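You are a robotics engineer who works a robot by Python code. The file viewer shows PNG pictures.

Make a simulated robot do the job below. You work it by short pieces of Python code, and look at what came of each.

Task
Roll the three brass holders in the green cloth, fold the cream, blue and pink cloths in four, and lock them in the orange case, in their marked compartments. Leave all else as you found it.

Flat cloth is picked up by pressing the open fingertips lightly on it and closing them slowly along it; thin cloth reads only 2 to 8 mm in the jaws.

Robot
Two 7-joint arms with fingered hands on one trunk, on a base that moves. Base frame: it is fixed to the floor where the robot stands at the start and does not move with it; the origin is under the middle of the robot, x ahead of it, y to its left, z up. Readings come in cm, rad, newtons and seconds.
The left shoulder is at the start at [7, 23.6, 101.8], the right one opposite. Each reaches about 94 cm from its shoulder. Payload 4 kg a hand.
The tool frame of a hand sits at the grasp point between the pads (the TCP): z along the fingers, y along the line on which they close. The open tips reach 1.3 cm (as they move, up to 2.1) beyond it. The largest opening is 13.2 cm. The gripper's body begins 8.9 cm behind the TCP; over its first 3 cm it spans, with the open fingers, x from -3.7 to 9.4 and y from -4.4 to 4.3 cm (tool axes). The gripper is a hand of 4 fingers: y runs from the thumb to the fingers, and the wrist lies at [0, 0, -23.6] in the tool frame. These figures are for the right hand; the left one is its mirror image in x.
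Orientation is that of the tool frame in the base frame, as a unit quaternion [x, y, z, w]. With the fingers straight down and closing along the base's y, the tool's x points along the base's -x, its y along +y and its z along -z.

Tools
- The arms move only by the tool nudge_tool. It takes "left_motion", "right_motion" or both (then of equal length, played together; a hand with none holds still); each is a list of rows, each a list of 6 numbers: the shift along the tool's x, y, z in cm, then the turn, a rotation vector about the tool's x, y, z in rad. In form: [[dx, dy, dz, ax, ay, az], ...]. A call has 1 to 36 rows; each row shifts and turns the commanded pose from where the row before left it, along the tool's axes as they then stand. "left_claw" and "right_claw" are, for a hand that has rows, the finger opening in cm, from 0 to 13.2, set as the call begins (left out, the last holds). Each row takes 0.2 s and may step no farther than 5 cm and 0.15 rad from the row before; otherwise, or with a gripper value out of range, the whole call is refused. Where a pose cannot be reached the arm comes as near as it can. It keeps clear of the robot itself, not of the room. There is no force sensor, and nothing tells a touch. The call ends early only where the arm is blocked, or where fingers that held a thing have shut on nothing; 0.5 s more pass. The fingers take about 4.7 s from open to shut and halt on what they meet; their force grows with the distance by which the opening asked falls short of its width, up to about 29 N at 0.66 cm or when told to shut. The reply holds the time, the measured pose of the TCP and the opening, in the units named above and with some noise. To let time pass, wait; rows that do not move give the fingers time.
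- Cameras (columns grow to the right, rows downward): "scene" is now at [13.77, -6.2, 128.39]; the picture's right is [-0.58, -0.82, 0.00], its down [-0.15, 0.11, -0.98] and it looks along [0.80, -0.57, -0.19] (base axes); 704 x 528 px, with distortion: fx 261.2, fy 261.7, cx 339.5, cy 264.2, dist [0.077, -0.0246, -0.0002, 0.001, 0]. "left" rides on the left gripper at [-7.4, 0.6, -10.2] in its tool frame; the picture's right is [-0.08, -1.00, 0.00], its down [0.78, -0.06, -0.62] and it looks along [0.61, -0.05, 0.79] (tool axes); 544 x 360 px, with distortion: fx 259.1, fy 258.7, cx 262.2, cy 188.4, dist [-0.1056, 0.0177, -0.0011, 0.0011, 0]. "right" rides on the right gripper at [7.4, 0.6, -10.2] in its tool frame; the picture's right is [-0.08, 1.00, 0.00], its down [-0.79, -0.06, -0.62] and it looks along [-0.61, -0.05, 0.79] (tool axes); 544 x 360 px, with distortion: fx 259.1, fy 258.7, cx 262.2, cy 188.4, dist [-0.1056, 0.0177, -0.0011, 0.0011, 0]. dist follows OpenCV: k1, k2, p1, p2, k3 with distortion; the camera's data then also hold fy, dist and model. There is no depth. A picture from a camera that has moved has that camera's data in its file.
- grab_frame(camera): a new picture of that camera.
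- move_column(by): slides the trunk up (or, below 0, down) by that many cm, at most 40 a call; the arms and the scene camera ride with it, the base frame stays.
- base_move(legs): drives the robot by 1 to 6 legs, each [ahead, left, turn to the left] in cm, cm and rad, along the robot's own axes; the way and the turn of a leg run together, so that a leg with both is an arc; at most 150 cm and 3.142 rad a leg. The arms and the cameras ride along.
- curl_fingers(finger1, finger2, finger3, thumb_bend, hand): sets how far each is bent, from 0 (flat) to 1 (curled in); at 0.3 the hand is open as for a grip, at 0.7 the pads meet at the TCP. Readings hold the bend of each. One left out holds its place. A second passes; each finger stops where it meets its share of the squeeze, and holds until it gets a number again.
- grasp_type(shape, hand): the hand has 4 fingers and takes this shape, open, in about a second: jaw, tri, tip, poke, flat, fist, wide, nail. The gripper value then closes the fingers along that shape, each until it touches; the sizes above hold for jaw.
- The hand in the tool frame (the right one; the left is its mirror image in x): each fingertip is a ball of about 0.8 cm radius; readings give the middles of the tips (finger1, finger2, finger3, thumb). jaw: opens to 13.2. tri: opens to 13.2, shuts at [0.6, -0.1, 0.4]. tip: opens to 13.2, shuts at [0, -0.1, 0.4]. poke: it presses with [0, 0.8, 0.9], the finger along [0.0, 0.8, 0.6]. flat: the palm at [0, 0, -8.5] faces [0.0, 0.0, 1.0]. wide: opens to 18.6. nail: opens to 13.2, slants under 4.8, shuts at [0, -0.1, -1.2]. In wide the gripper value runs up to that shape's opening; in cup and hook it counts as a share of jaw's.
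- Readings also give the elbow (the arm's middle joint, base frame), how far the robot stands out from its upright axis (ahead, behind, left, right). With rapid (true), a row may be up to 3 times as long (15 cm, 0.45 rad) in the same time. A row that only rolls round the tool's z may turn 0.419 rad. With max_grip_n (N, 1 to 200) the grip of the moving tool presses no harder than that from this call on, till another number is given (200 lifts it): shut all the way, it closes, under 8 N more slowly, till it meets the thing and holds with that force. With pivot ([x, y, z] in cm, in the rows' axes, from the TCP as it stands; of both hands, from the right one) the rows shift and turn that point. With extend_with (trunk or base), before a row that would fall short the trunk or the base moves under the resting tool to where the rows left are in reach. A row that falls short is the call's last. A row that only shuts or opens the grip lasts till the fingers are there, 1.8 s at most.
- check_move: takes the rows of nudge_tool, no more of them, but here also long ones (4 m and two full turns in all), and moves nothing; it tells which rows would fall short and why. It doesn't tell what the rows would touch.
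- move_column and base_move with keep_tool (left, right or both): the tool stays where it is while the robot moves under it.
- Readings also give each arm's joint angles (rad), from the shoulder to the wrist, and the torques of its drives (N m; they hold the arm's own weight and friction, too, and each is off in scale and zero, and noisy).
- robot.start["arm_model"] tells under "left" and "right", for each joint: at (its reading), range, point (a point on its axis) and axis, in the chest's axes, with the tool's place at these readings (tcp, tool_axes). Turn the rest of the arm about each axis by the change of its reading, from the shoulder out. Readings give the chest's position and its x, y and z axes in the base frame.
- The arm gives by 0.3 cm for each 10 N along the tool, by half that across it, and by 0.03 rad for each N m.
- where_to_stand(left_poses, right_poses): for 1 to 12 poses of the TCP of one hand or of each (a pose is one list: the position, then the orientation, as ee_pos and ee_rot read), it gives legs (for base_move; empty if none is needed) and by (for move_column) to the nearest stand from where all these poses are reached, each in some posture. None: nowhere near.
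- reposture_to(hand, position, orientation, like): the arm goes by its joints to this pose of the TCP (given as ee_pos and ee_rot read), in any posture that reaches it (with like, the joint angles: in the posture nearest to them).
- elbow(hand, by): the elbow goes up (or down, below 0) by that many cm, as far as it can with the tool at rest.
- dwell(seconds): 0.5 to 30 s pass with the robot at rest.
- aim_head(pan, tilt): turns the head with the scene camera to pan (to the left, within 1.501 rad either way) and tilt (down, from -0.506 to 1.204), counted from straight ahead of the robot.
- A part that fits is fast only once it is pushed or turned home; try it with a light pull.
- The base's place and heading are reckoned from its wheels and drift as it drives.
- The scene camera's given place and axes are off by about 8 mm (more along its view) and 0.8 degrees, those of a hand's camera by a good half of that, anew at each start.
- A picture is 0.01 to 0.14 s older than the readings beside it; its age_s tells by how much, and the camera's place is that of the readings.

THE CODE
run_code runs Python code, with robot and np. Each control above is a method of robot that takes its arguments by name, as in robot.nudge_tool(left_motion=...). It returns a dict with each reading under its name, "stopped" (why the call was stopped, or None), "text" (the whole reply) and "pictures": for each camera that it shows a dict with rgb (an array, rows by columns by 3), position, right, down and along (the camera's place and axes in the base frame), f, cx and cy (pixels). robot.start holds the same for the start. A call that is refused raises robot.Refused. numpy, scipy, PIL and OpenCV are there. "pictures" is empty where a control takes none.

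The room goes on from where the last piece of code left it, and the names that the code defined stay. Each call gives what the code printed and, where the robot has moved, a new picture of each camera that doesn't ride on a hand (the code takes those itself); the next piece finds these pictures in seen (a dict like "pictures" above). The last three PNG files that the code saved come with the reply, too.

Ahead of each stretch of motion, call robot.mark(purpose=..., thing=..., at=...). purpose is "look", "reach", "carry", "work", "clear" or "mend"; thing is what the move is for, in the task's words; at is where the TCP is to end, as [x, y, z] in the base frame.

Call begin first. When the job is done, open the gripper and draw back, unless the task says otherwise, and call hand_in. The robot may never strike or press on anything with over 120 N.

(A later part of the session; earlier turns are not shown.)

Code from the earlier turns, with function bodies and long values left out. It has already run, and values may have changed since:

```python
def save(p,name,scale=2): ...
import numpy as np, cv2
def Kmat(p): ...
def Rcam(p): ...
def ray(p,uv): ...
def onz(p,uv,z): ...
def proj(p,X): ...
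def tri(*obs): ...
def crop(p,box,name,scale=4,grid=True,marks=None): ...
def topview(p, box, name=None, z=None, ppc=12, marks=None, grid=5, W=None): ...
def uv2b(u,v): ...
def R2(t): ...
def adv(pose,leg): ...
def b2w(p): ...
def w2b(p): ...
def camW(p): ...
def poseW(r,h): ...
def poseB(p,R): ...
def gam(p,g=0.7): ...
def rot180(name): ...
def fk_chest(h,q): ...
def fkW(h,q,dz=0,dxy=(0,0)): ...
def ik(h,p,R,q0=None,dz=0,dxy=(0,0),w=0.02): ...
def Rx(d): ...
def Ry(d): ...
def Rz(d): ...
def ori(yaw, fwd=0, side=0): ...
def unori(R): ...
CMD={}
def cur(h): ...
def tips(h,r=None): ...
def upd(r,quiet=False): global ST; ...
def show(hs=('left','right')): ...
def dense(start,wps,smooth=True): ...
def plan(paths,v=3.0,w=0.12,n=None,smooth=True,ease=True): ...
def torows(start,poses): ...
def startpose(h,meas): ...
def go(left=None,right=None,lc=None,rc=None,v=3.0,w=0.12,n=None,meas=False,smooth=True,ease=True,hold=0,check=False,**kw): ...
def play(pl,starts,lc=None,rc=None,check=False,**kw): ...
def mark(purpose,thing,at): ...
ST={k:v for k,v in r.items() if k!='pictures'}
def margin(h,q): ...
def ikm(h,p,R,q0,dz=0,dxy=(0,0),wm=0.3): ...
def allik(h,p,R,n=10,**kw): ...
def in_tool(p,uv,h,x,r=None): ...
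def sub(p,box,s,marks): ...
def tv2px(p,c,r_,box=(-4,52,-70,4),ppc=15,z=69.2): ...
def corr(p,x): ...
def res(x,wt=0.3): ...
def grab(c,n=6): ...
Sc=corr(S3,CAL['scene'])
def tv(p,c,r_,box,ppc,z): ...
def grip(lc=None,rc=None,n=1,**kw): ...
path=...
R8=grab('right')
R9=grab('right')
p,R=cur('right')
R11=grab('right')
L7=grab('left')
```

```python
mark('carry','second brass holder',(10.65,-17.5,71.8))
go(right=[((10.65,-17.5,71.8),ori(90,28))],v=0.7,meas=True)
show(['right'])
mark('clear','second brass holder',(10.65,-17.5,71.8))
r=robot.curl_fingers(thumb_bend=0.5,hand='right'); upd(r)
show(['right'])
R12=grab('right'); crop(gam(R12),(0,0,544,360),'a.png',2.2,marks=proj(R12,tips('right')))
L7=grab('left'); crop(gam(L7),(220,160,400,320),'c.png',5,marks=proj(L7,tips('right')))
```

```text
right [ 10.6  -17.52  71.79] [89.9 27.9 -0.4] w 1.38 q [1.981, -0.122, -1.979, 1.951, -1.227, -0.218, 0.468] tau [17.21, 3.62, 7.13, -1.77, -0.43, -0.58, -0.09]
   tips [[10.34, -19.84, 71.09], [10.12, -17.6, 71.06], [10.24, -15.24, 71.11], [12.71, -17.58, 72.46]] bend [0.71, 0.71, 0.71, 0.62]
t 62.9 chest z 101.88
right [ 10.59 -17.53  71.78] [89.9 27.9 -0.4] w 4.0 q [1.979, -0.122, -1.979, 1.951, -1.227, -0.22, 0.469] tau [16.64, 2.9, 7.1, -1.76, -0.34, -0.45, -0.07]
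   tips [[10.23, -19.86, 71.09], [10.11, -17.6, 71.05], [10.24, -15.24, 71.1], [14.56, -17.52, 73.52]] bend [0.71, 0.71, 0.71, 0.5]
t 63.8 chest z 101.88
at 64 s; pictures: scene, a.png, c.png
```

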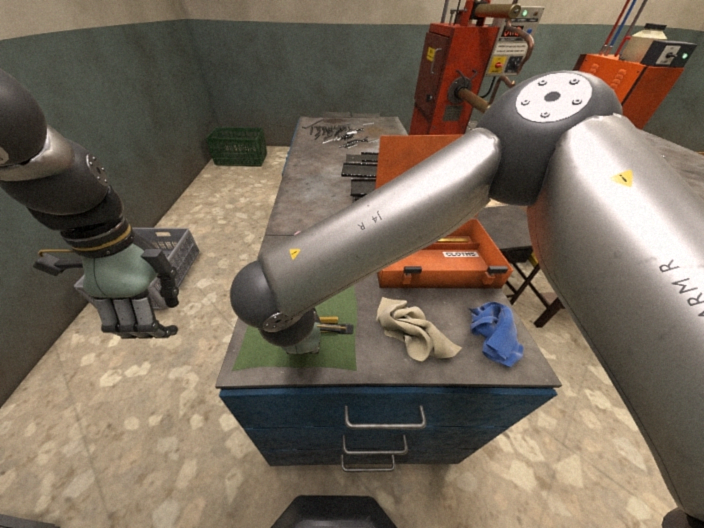

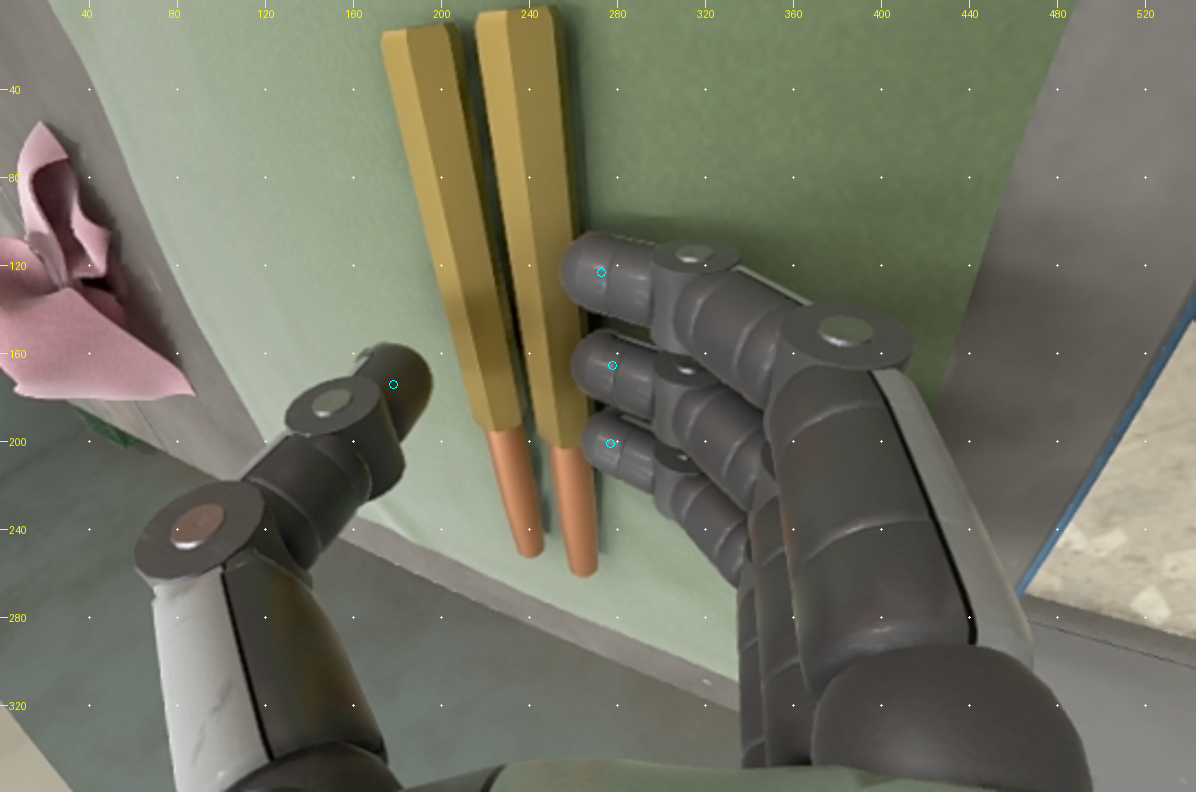

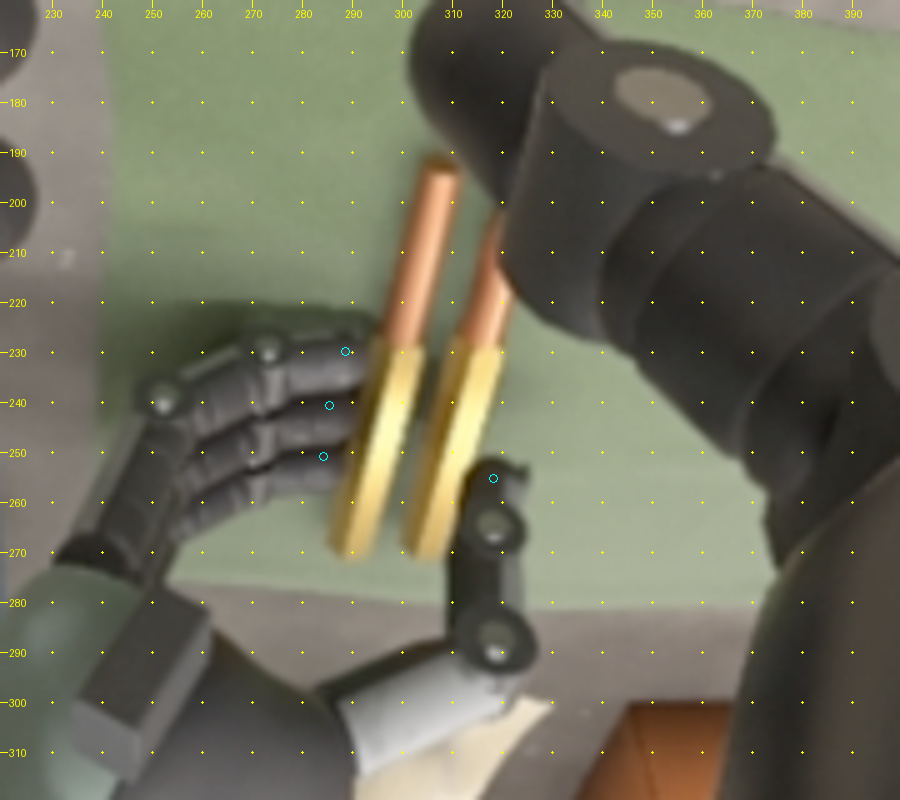

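```python
def ikturn(h,p,R,q0,turn,dz=0):
    c=b2w([*ST['robot x, y, heading'][:2],0]); T=Rz(-turn)
    return ikm(h,T@(np.array(p)-c)+c,T@R,q0,dz=dz)
q0=np.array([1.7,0.3,-2.3,0.6,-1.1,0.7,2.0])
for turn in (0,10,13,16):
    for p,t in (((38.85,-58.2,71.8),0),((38.85,-58.2,71.8),4),((38.5,-58,77),0),((36,-56,82),0)):
        q,e=ikturn('right',p,ori(-90,t),q0,turn); print(turn,p,t,q,round(e,2),round(margin('right',q),2))
print(onz(Sc,(368,470),20),onz(Sc,(368,470),25),onz(Sc,(368,470),15))
```

```text
0 (38.85, -58.2, 71.8) 0 [ 1.68  0.18 -2.55  0.39 -1.09  0.89  1.99] 2.12 0.02
0 (38.85, -58.2, 71.8) 4 [ 1.68  0.18 -2.55  0.38 -1.06  0.88  2.01] 0.93 0.02
0 (38.5, -58, 77) 0 [ 1.78  0.18 -2.55  0.43 -1.18  0.91  1.94] 2.15 0.02
0 (36, -56, 82) 0 [ 1.88  0.16 -2.55  0.49 -1.32  0.94  1.88] 1.21 0.02
10 (38.85, -58.2, 71.8) 0 [ 1.7   0.38 -2.55  0.42 -1.21  0.88  1.88] 0.31 0.02
10 (38.85, -58.2, 71.8) 4 [ 1.76  0.51 -2.31  0.61 -1.23  0.6   1.9 ] 0.01 0.24
10 (38.5, -58, 77) 0 [ 1.8   0.39 -2.55  0.45 -1.32  0.88  1.81] 0.44 0.02
10 (36, -56, 82) 0 [ 1.99  0.46 -2.48  0.72 -1.38  0.78  1.9 ] 0.03 0.08
13 (38.85, -58.2, 71.8) 0 [ 1.73  0.48 -2.47  0.48 -1.26  0.79  1.85] 0.05 0.09
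13 (38.85, -58.2, 71.8) 4 [ 1.8   0.64 -2.27  0.74 -1.23  0.52  1.93] 0.01 0.23
13 (38.5, -58, 77) 0 [ 1.84  0.48 -2.52  0.52 -1.34  0.83  1.82] 0.07 0.04
13 (36, -56, 82) 0 [ 2.04  0.57 -2.45  0.83 -1.39  0.7   1.93] 0.02 0.08
16 (38.85, -58.2, 71.8) 0 [ 1.77  0.62 -2.37  0.6  -1.3   0.66  1.85] 0.02 0.17
16 (38.85, -58.2, 71.8) 4 [ 1.83  0.75 -2.26  0.83 -1.24  0.46  1.95] 0.01 0.23
16 (38.5, -58, 77) 0 [ 1.89  0.61 -2.44  0.63 -1.36  0.7   1.82] 0.03 0.1
16 (36, -56, 82) 0 [ 2.09  0.68 -2.45  0.91 -1.4   0.64  1.95] 0.02 0.07
[ -4.48 -34.12  20.  ] [ -5.31 -33.64  25.  ] [ -3.65 -34.6   15.  ]
at 64 s; pictures: none, as the robot has not moved
```

```python
Spre=grab('scene')
p,R=cur('right')
mark('carry','second brass holder',(11.2,-17.5,71.9))
go(right=[((11.2,-17.52,71.88),ori(90,28))],v=0.3,meas=True)
R13=grab('right'); crop(gam(R13),(100,0,400,300),'a.png',3)
path=[((10.2,-17.6,76),ori(90,22),2.0),((11,-30,83),ori(40,8)),((16,-52,86),ori(-45,2)),((21,-68,86),ori(-104,2))]
r=go(right=path,v=3.5,w=0.14,check=True)
mark('reach','third brass holder',(21,-68,86))
if 'every row' in r['text']:
    go(right=path,v=3.5,w=0.14,rc=5.5)
show(['right'])
Spre=grab('scene')
```

```text
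28 rows: every row is in reach
right fingertips at the last pose, as now bent (base frame): [[109.8, -43.1, 85.5], [111.7, -44.5, 85.4], [113.5, -45.9, 85.4], [108.7, -48.4, 85.3]]
right [ 21.06 -67.98  85.88] [-103.6    2.4    0.3] w 5.38 q [2.316, 0.792, -2.388, 1.363, -1.403, 0.522, 2.215] tau [17.87, -8.21, 7.34, -3.3, 0.15, -0.1, -0.14]
   tips [[24.99, -66.55, 85.53], [24.48, -68.75, 85.43], [23.94, -71.01, 85.38], [17.48, -67.17, 85.35]] bend [0.53, 0.53, 0.53, 0.54]
t 71.7 chest z 101.81
at 72 s; pictures: scene, a.png
```

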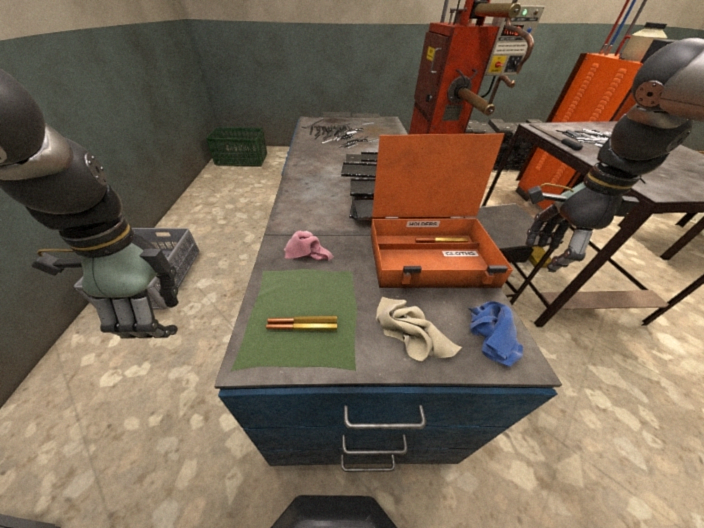

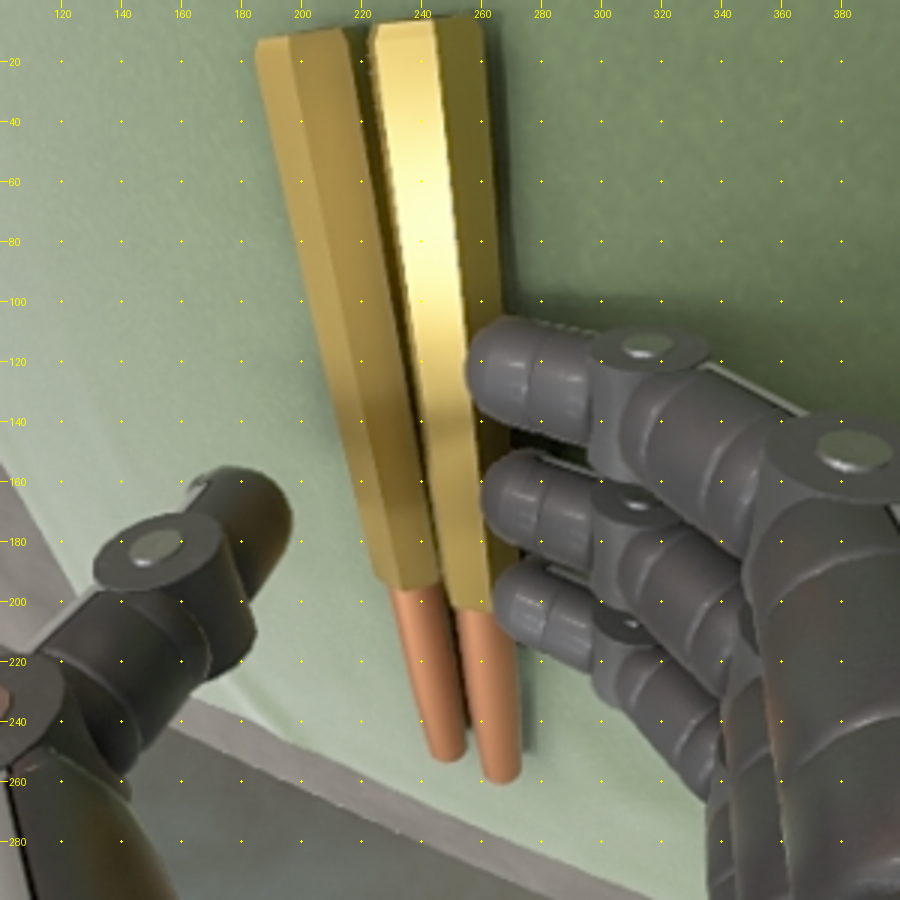

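```python
mark('reach','third brass holder',(29,-52.5,86))
r=robot.base_move(legs=[[0,0,0.245]]); upd(r); CMD.clear(); print(ST['robot x, y, heading'])
Spost=grab('scene')
def register(Sa,Sb,box=(-1,34,-50,2),ppc=8):
    A=topview(Sa,box,ppc=ppc); B=topview(Sb,box,ppc=ppc)
    g=lambda I: cv2.GaussianBlur(I.astype(np.float32)@np.array([.6,.3,.1],np.float32),(0,0),1.5)
    cc,M=cv2.findTransformECC(g(A),g(B),np.eye(2,3,dtype=np.float32),cv2.MOTION_EUCLIDEAN,(3,200,1e-6))
    # maps A pixel -> B pixel
    def px2w(q): return np.array([box[1]-(q[1]+.5)/ppc,box[3]-(q[0]+.5)/ppc])
    a0,a1=np.array([0,0.]),np.array([400,0.]); b0=M@np.r_[a0,1]; b1=M@np.r_[a1,1]
    A0,A1,B0,B1=map(px2w,(a0,a1,b0,b1))
    th=np.arctan2(*(B1-B0)[::-1])-np.arctan2(*(A1-A0)[::-1]); t=B0-R2(th)@A0
    return cc,th,t   # old W point X appears at R(th) X + t
print(register(Spre,Spost))
topview(Spost,(-4,52,-70,4),'a.png',ppc=15)
show()
```

```text
[47.7, -80.04, 1.388]
(0.9787978005132609, np.float64(0.0020040035994459693), array([-0.08, -0.01]))
left [-2.96 13.4  86.  ] [103.8   0.3  -0.1] w 3.49 q [2.656, 0.874, -2.382, 2.241, -1.264, 0.545, -0.382] tau [12.06, -7.08, 7.09, -4.11, 0.23, 0.04, -0.02]
   tips [[-6.01, 14.98, 85.4], [-5.5, 12.76, 85.61], [-4.96, 10.58, 85.44], [-0.24, 14.12, 85.62]] bend [0.59, 0.59, 0.59, 0.59]
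right [ 30.06 -52.67  85.92] [-89.7   2.1   0.7] w 5.38 q [2.314, 0.789, -2.388, 1.36, -1.403, 0.522, 2.213] tau [18.23, -6.77, 6.8, -3.78, 0.03, -0.14, -0.08]
   tips [[33.53, -50.34, 85.55], [33.56, -52.6, 85.46], [33.58, -54.92, 85.42], [26.39, -52.74, 85.4]] bend [0.53, 0.53, 0.53, 0.54]
t 72.8 chest z 101.79
at 73 s; pictures: scene, a.png
```

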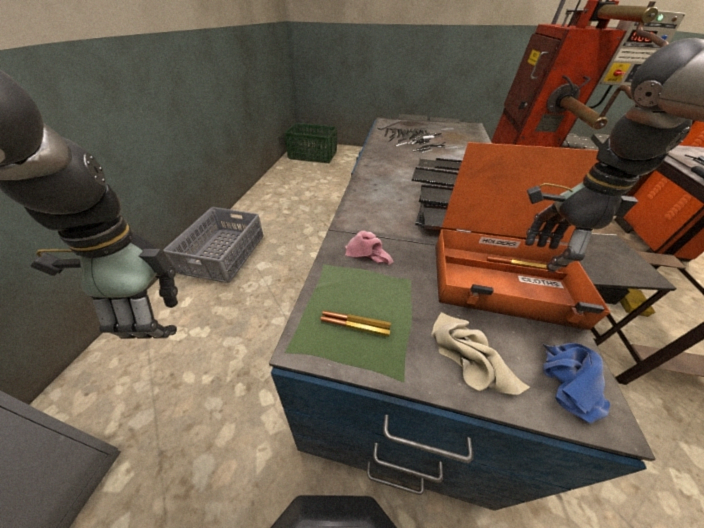

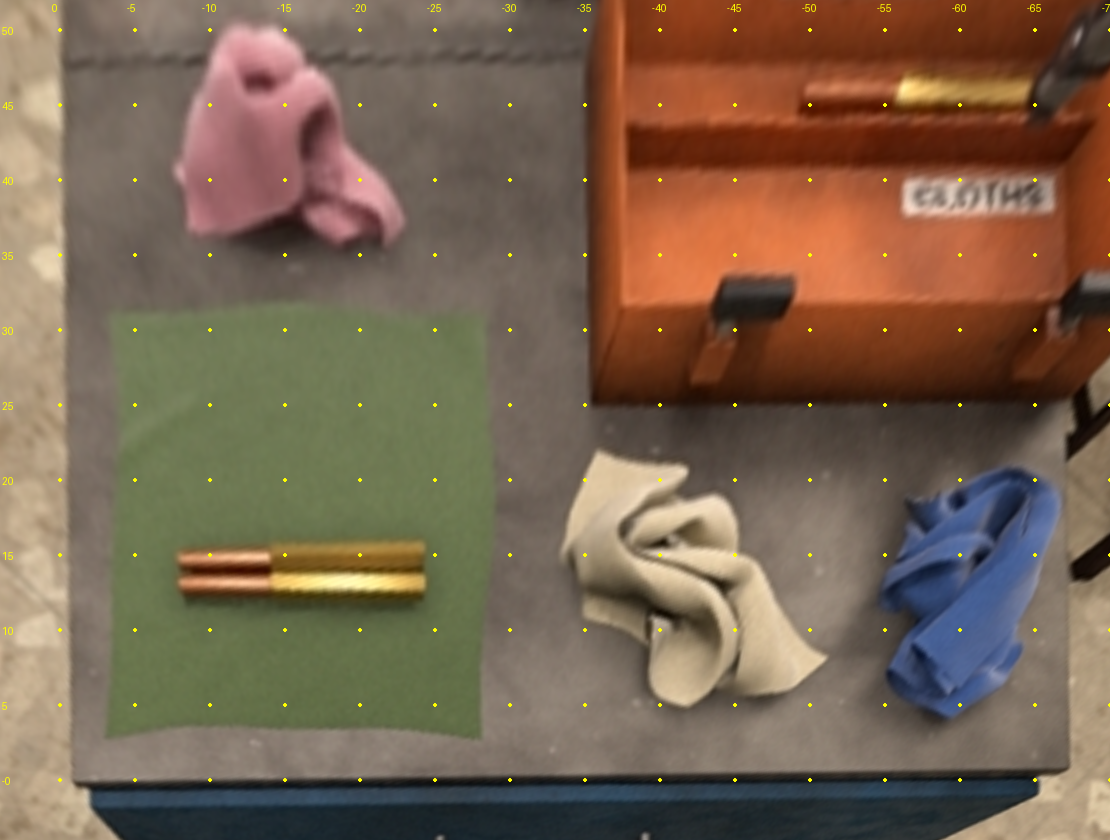

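```python
mark('reach','third brass holder',(38.8,-58.2,71.9))
r=robot.curl_fingers(finger2=0.3,thumb_bend=0.85,hand='right'); upd(r)
print(ST['right_fingertips'])
path=[((36.5,-57,80),ori(-90,2)),((38.6,-58.2,75.2),ori(-90,1.5),1.5)]
r=go(right=path+[((38.8,-58.2,71.8),ori(-90,1))],v=2.5,meas=True,check=True)
if 'every row' in r['text']: go(right=path,v=2.5,meas=True)
show(['right'])
R14=grab('right'); crop(gam(R14),(0,0,544,360),'a.png',2.2,marks=proj(R14,tips('right')))
topview(gam(R14,0.8),(30,52,-70,-44),'b.png',ppc=40,z=71.1,grid=1,marks=tips('right'))
```

```text
[[2.31, 3.46, 0.52], [0.01, 6.04, 0.65], [-2.27, 3.49, 0.6], [-0.08, 0.88, -1.04]]
10 rows: every row is in reach
right fingertips at the last pose, as now bent (base frame): [[108.7, -20.7, 71.3], [111.9, -19.3, 71.2], [113.0, -22.5, 71.3], [109.8, -24.0, 72.8]]
right [ 38.61 -58.27  75.2 ] [-89.9   1.4  -0.2] w 2.14 q [1.918, 0.597, -2.494, 0.761, -1.223, 0.7, 1.965] tau [23.3, -3.79, 3.92, -4.46, 0.14, -0.02, -0.05]
   tips [[42.07, -55.95, 74.76], [46.02, -58.24, 74.89], [42.12, -60.53, 74.69], [39.87, -58.32, 76.35]] bend [0.53, 0.3, 0.53, 0.84]
t 76.4 chest z 101.8
at 76 s; pictures: scene, a.png, b.png
```

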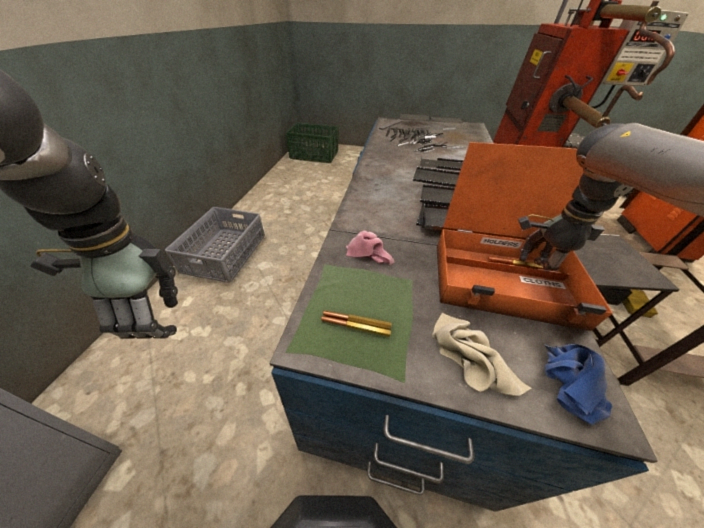

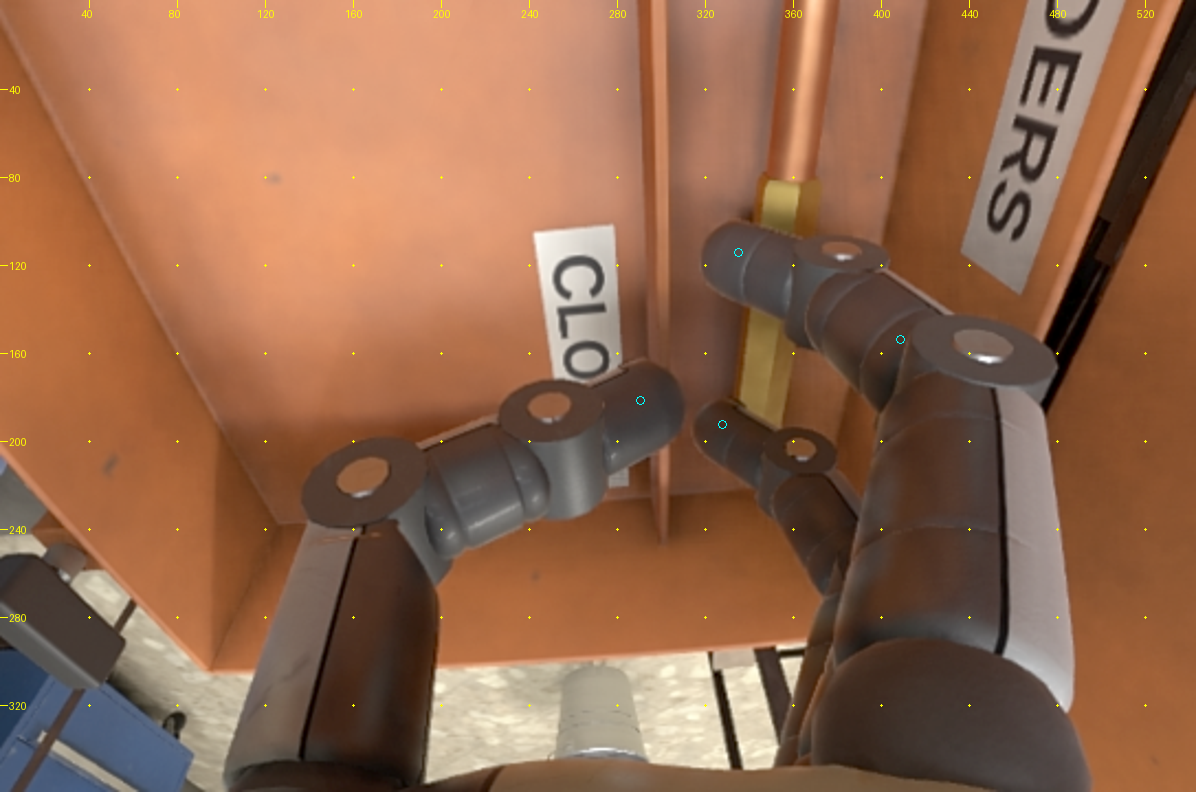

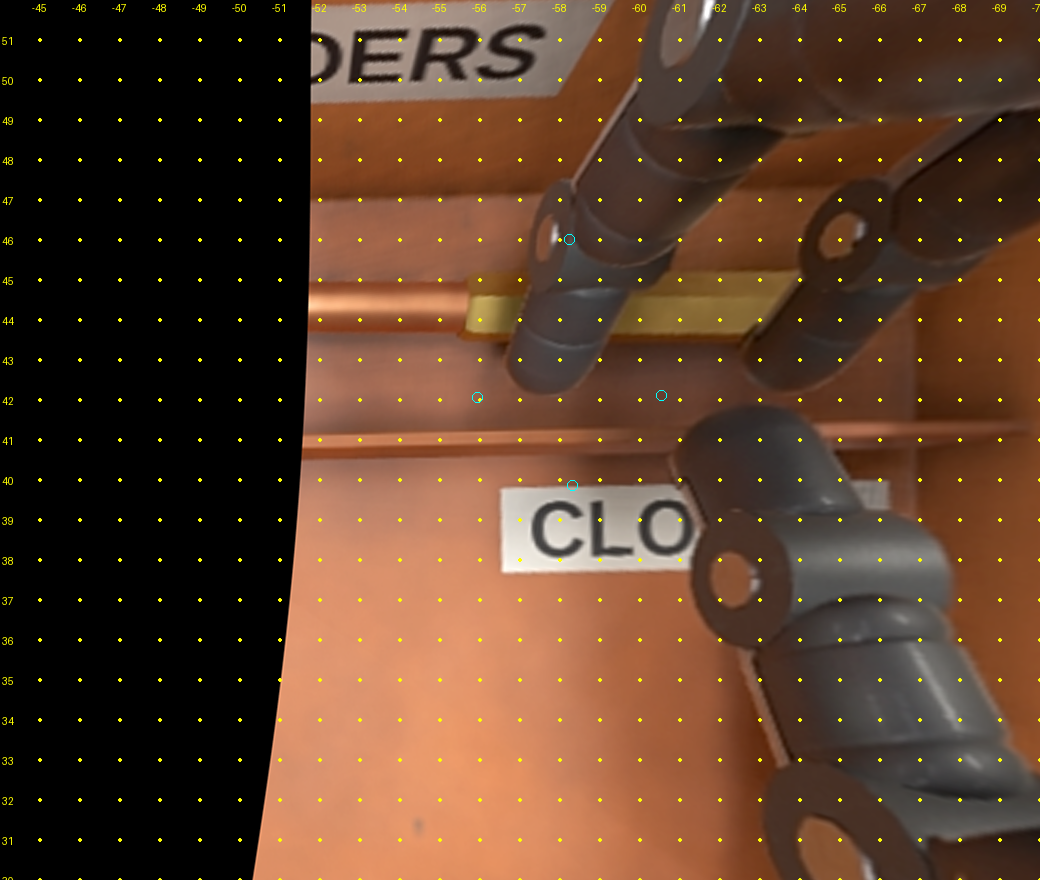

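```python
r=robot.curl_fingers(thumb_bend=0.76,hand='right'); upd(r)
go(right=[((38.85,-58.6,71.85),ori(-90,0.5))],v=0.8,meas=True)
show(['right'])
R15=grab('right'); crop(gam(R15),(140,0,544,300),'a.png',3,marks=proj(R15,tips('right')))
```

```text
right [ 38.85 -58.6   71.97] [-90.1   0.6   0. ] w 2.66 q [1.831, 0.576, -2.494, 0.688, -1.183, 0.726, 1.963] tau [22.0, -3.34, 2.97, -4.65, 0.29, -0.01, -0.11]
   tips [[42.32, -56.29, 71.49], [46.25, -58.6, 71.55], [42.34, -60.87, 71.41], [38.98, -58.59, 72.25]] bend [0.53, 0.3, 0.54, 0.77]
t 78.8 chest z 101.8
at 79 s; pictures: scene, a.png
```

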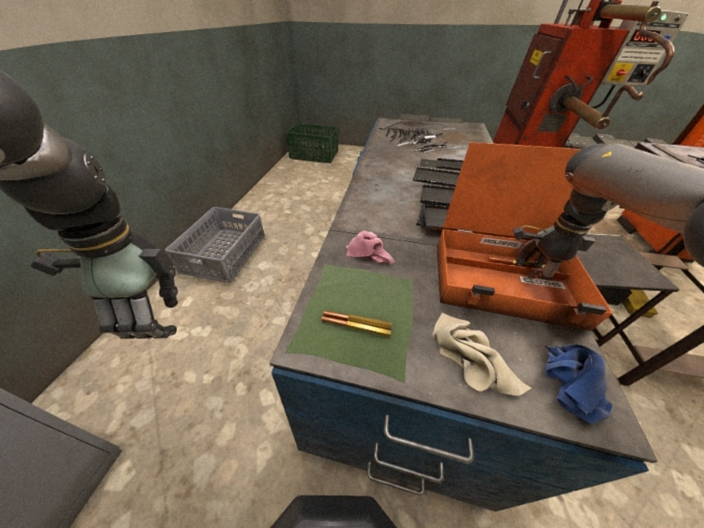

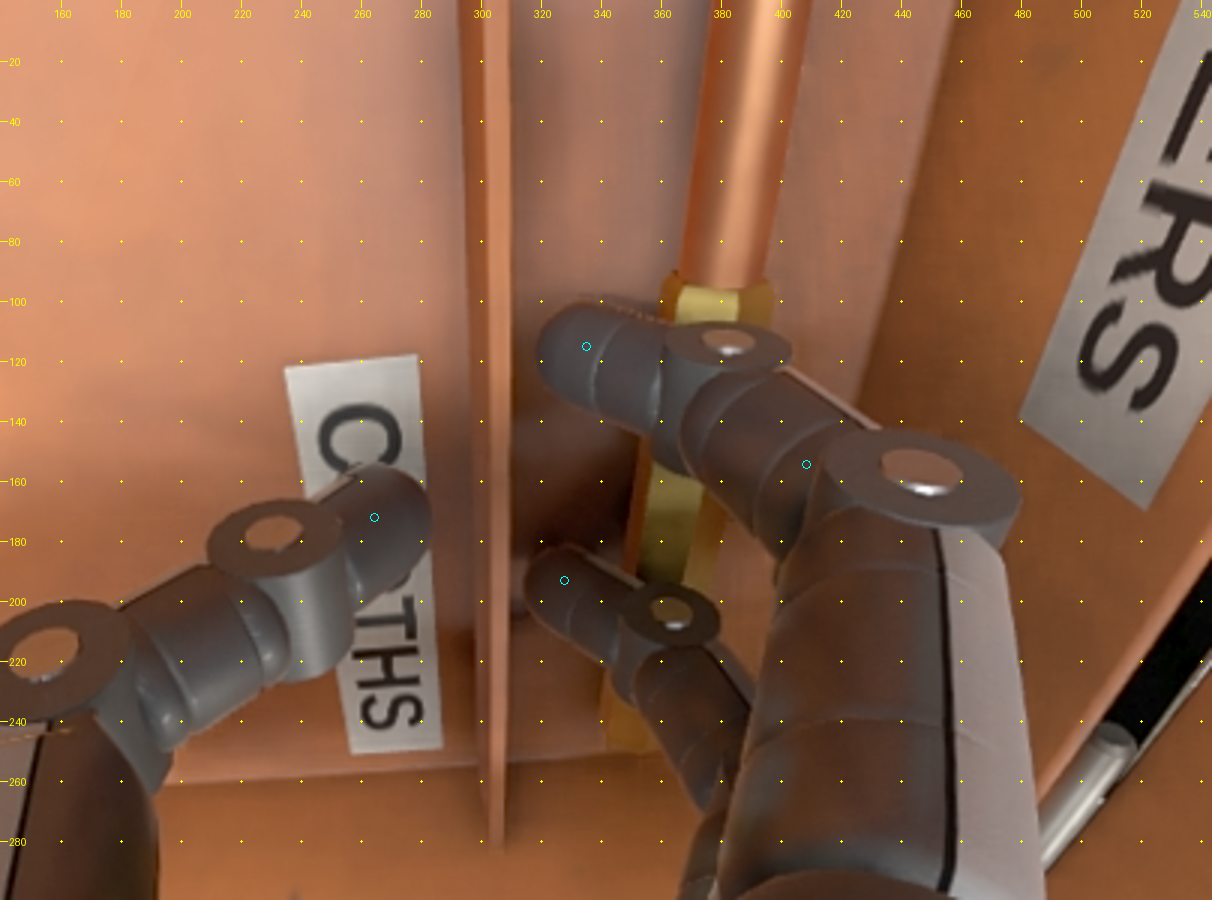

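```python
go(right=[((38.85,-58.6,71.58),ori(-90,0.5))],v=0.3)
show(['right'])
r=robot.curl_fingers(finger2=0.46,hand='right'); upd(r)
show(['right']); print(ST['right_fingertips'])
R16=grab('right'); crop(gam(R16),(140,0,544,300),'a.png',3,marks=proj(R16,tips('right')))
```

```text
right [ 38.88 -58.59  71.89] [-90.    0.9  -0.2] w 2.66 q [1.829, 0.579, -2.489, 0.693, -1.18, 0.716, 1.967] tau [20.7, -1.69, 3.35, -3.89, 0.16, -0.2, -0.06]
   tips [[42.35, -56.28, 71.41], [46.29, -58.58, 71.5], [42.44, -60.92, 71.48], [39.01, -58.58, 72.17]] bend [0.54, 0.3, 0.54, 0.77]
t 79.3 chest z 101.79
right [ 38.92 -58.61  71.86] [-90.    1.   -0.1] w 2.62 q [1.831, 0.581, -2.487, 0.695, -1.18, 0.714, 1.967] tau [20.1, -2.43, 2.9, -4.35, -0.1, -0.14, -0.07]
   tips [[42.35, -56.26, 71.39], [45.78, -58.65, 71.45], [42.37, -60.87, 71.45], [39.05, -58.6, 72.14]] bend [0.54, 0.33, 0.54, 0.77]
t 80.2 chest z 101.78
[[2.35, 3.42, 0.52], [-0.04, 6.85, 0.53], [-2.26, 3.44, 0.47], [0.01, 0.13, -0.28]]
at 80 s; pictures: scene, a.png
```

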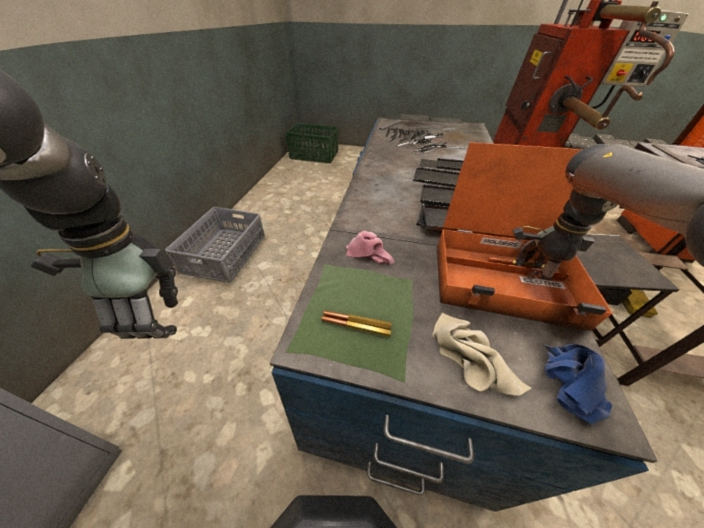

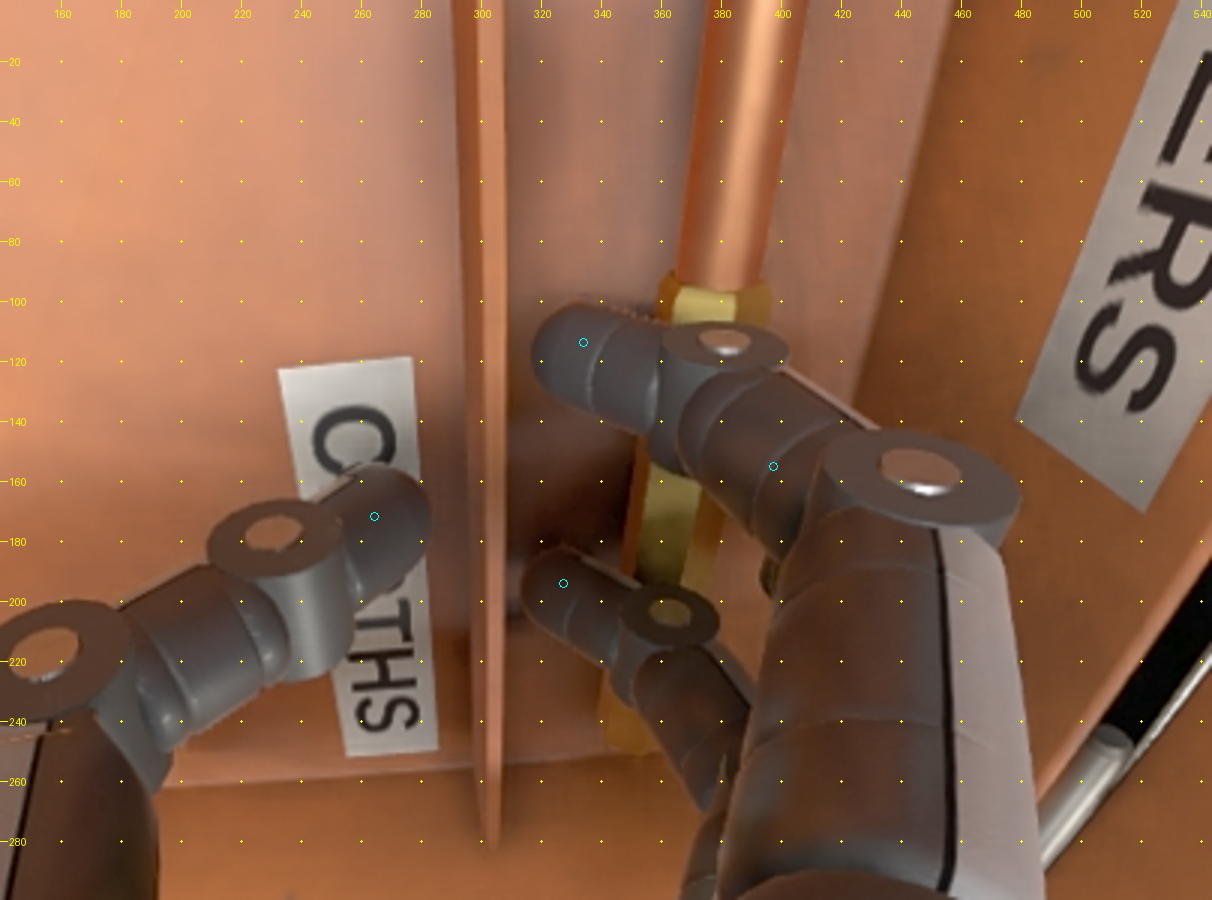

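```python
go(right=[((38.85,-58.6,71.88),ori(-90,0.5))],v=0.3)
print(ST['right_fingertips'])
r=robot.curl_fingers(finger2=0.5,hand='right'); upd(r)
show(['right']); print(ST['right_fingertips'])
R16=grab('right'); crop(gam(R16),(140,0,544,300),'a.png',3,marks=proj(R16,tips('right')))
```

```text
[[2.35, 3.42, 0.52], [-0.05, 6.68, 0.56], [-2.26, 3.44, 0.47], [0.01, 0.13, -0.28]]
right [ 38.84 -58.61  71.89] [-90.1   0.6  -0.1] w 2.5 q [1.833, 0.579, -2.489, 0.693, -1.185, 0.717, 1.965] tau [22.56, -2.53, 3.31, -4.32, 0.03, 0.06, -0.04]
   tips [[42.15, -56.37, 71.46], [45.52, -58.68, 71.4], [42.14, -60.94, 71.45], [38.96, -58.6, 72.17]] bend [0.55, 0.34, 0.55, 0.77]
t 82.2 chest z 101.77
[[2.25, 3.31, 0.46], [-0.05, 6.68, 0.56], [-2.32, 3.3, 0.48], [0.01, 0.13, -0.28]]
at 82 s; pictures: scene, a.png
```

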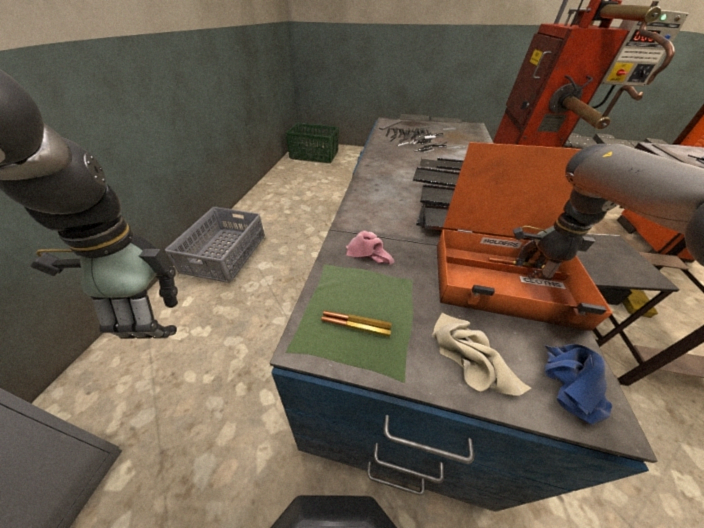

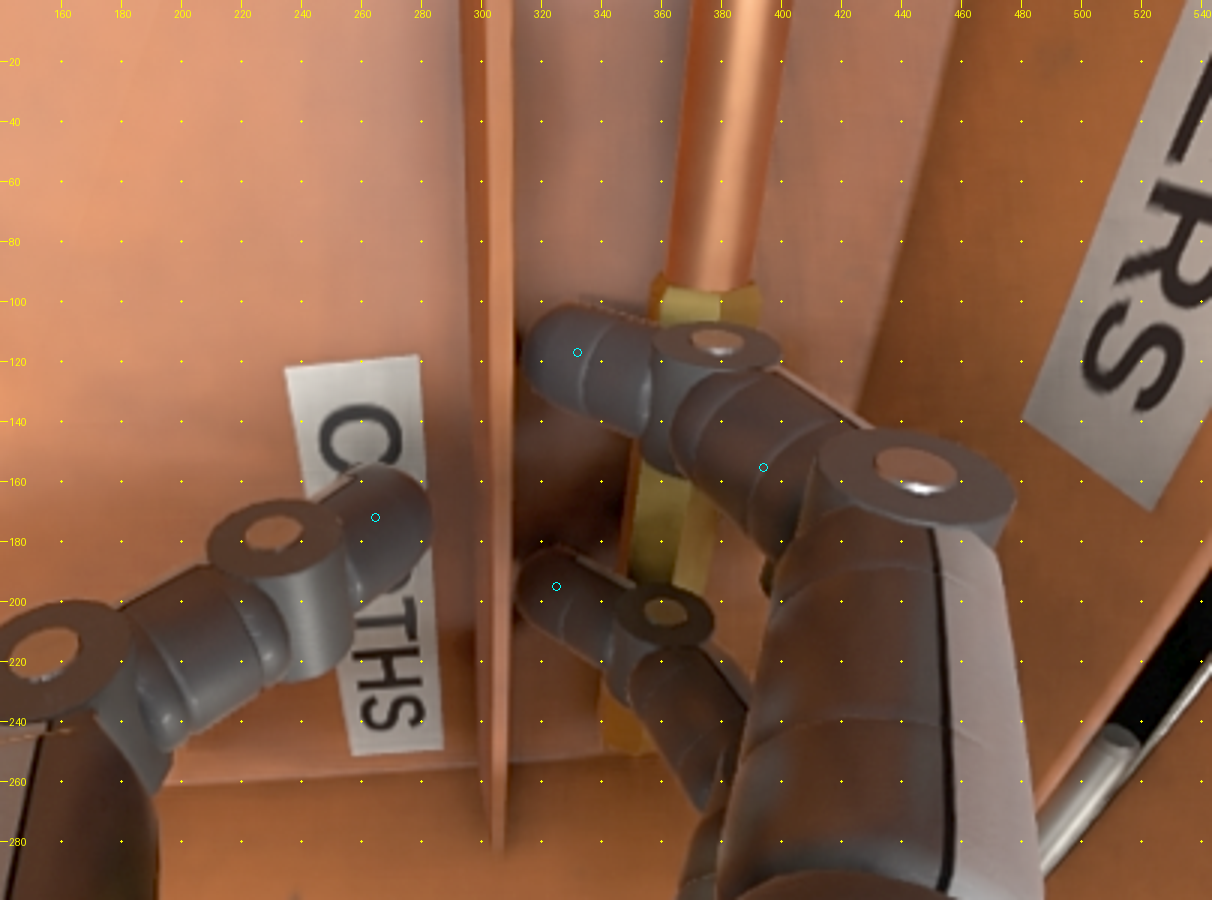

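```python
mark('carry','third brass holder',(38.6,-58.5,75.5))
go(right=[((38.8,-58.55,73.0),ori(-90,0.5),0.4),((38.6,-58.4,75.5),ori(-90,1),0.8)])
show(['right']); print(ST['right_fingertips'])
R17=grab('right'); crop(gam(R17),(140,0,544,300),'a.png',3,marks=proj(R17,tips('right')))
```

```text
right [ 38.53 -58.44  75.52] [-90.1   1.1   0.1] w 2.66 q [1.908, 0.59, -2.485, 0.726, -1.25, 0.712, 1.937] tau [22.1, -4.37, 3.42, -4.69, 0.09, 0.07, -0.13]
   tips [[42.1, -56.2, 75.13], [44.23, -58.41, 74.97], [42.02, -60.77, 75.09], [38.65, -58.43, 75.8]] bend [0.53, 0.4, 0.53, 0.77]
t 83.9 chest z 101.77
[[2.25, 3.56, 0.47], [0.04, 5.69, 0.66], [-2.32, 3.48, 0.49], [0.01, 0.13, -0.28]]
at 84 s; pictures: scene, a.png
```

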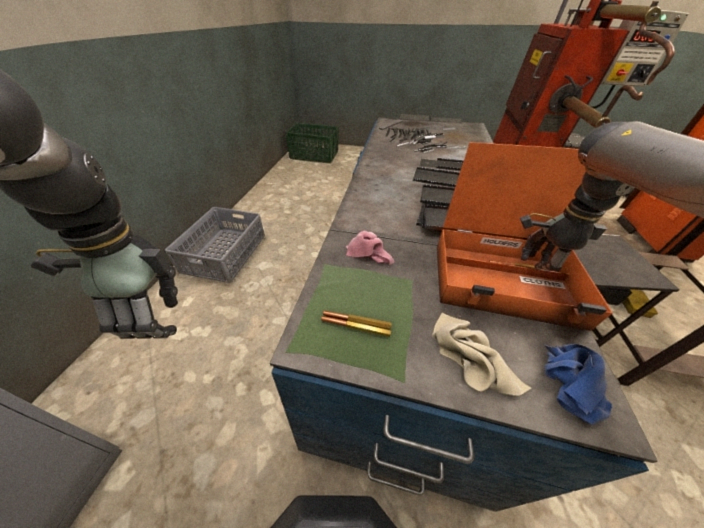

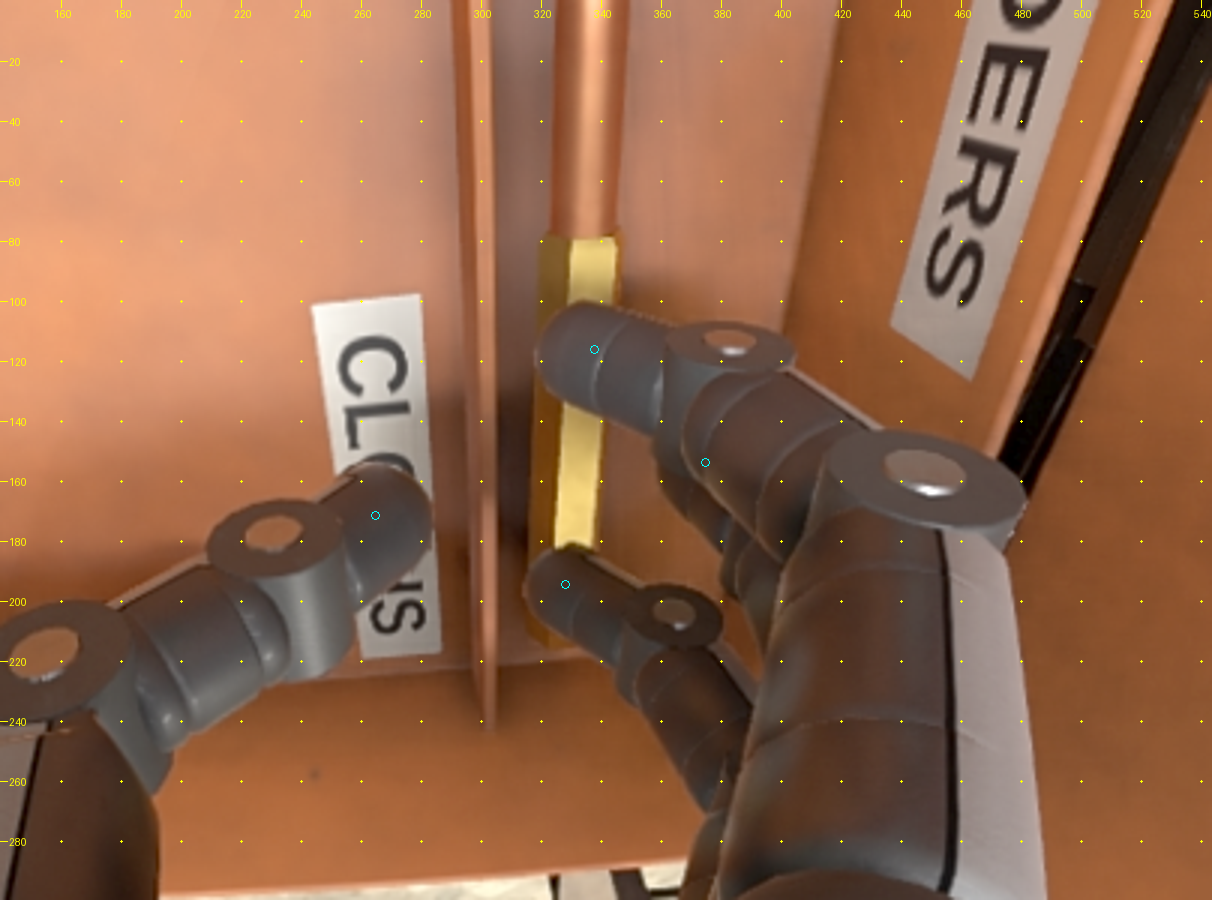

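```python
topview(gam(R17,0.8),(36,50,-70,-48),'b.png',ppc=48,z=71.25,grid=1,marks=tips('right'))
print('thumb .77 PIP',in_tool(R15,(153,218),'right',1.1),'DIP',in_tool(R15,(230,177.5),'right',1.0))
crop(gam(R17,0.6),(300,90,420,230),'a.png',7)
crop(gam(R15,0.6),(180,140,340,240),'c.png',7)
```

```text
thumb .77 PIP [ 1.1  -3.29 -0.81] DIP [ 1.   -0.89  1.4 ]
at 84 s; pictures: b.png, a.png, c.png
```

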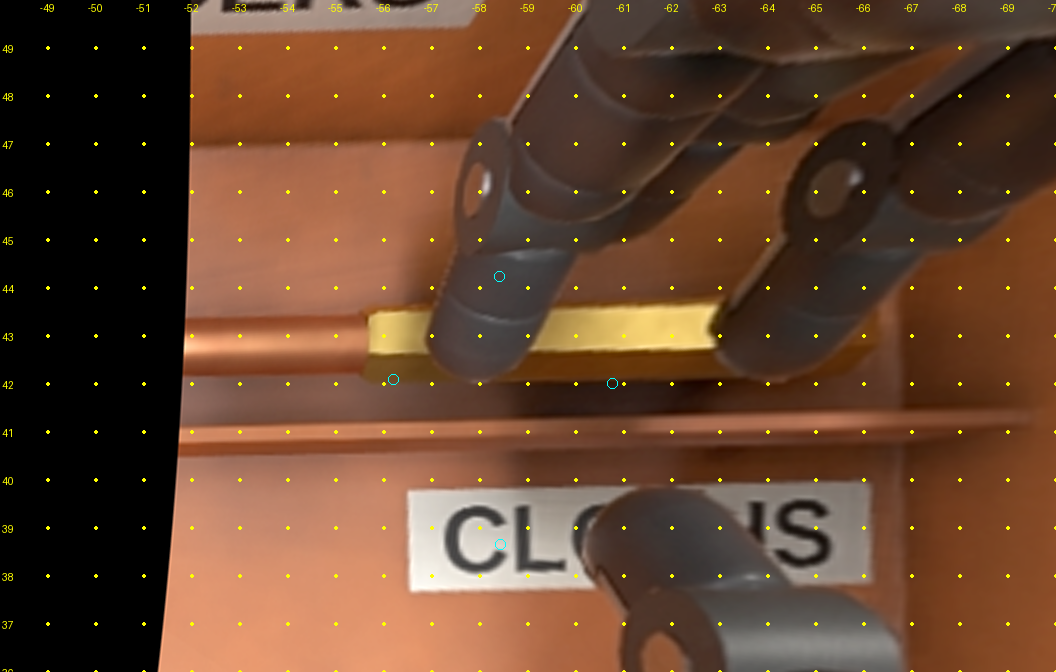

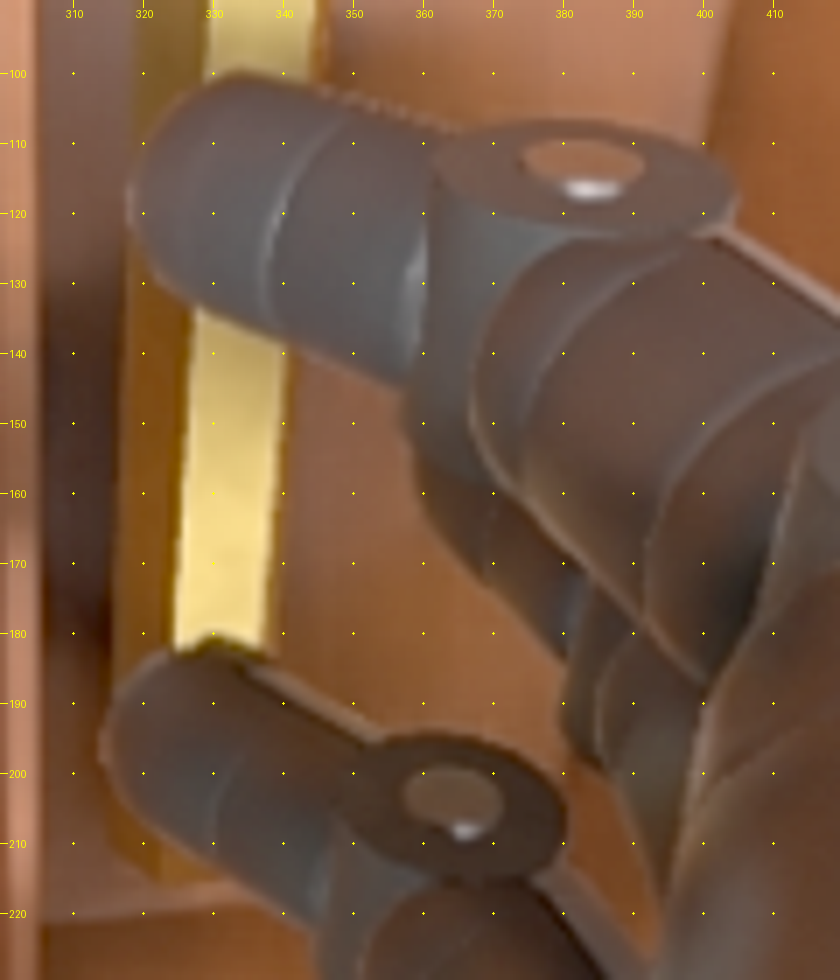

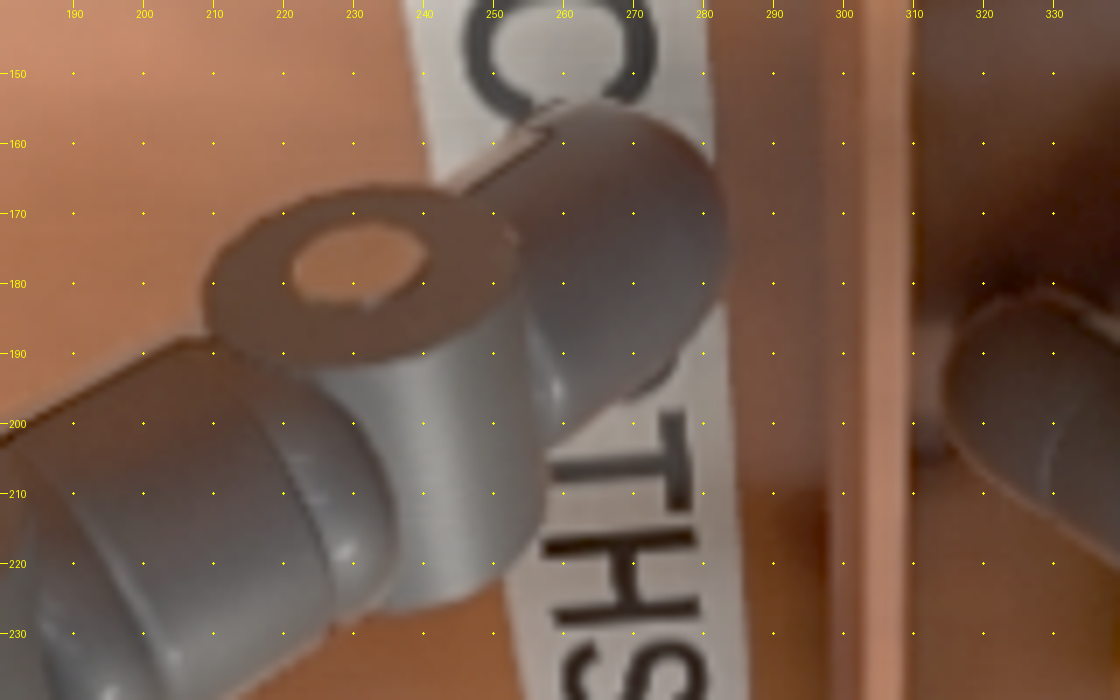

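```python
mark('mend','third brass holder',(38.95,-58.5,72.3))
r=robot.curl_fingers(finger2=0.3,hand='right'); upd(r)
go(right=[((38.45,-58.5,73.15),ori(-90,1),0.8),((39.15,-58.5,72.85),ori(-90,1.5),0.25),((39.0,-58.5,72.35),ori(-90,1.5),0.25)],meas=True)
show(['right']); print(ST['right_fingertips'])
R18=grab('right'); crop(gam(R18),(140,0,544,300),'a.png',3,marks=proj(R18,tips('right')))
topview(gam(R18,0.8),(36,50,-70,-48),'b.png',ppc=48,z=71.25,grid=1,marks=tips('right'))
```

```text
right [ 39.1  -58.44  72.89] [-90.2   2.   -0.3] w 2.46 q [1.847, 0.595, -2.447, 0.709, -1.204, 0.67, 1.96] tau [18.0, -3.34, 2.78, -3.47, 0.66, -0.01, -0.18]
   tips [[42.49, -56.15, 72.54], [46.52, -58.48, 72.67], [42.46, -60.75, 72.54], [39.22, -58.43, 73.17]] bend [0.55, 0.3, 0.55, 0.77]
t 87.7 chest z 101.79
[[2.31, 3.37, 0.46], [-0.01, 7.41, 0.49], [-2.29, 3.35, 0.48], [0.01, 0.13, -0.28]]
at 88 s; pictures: scene, a.png, b.png
```

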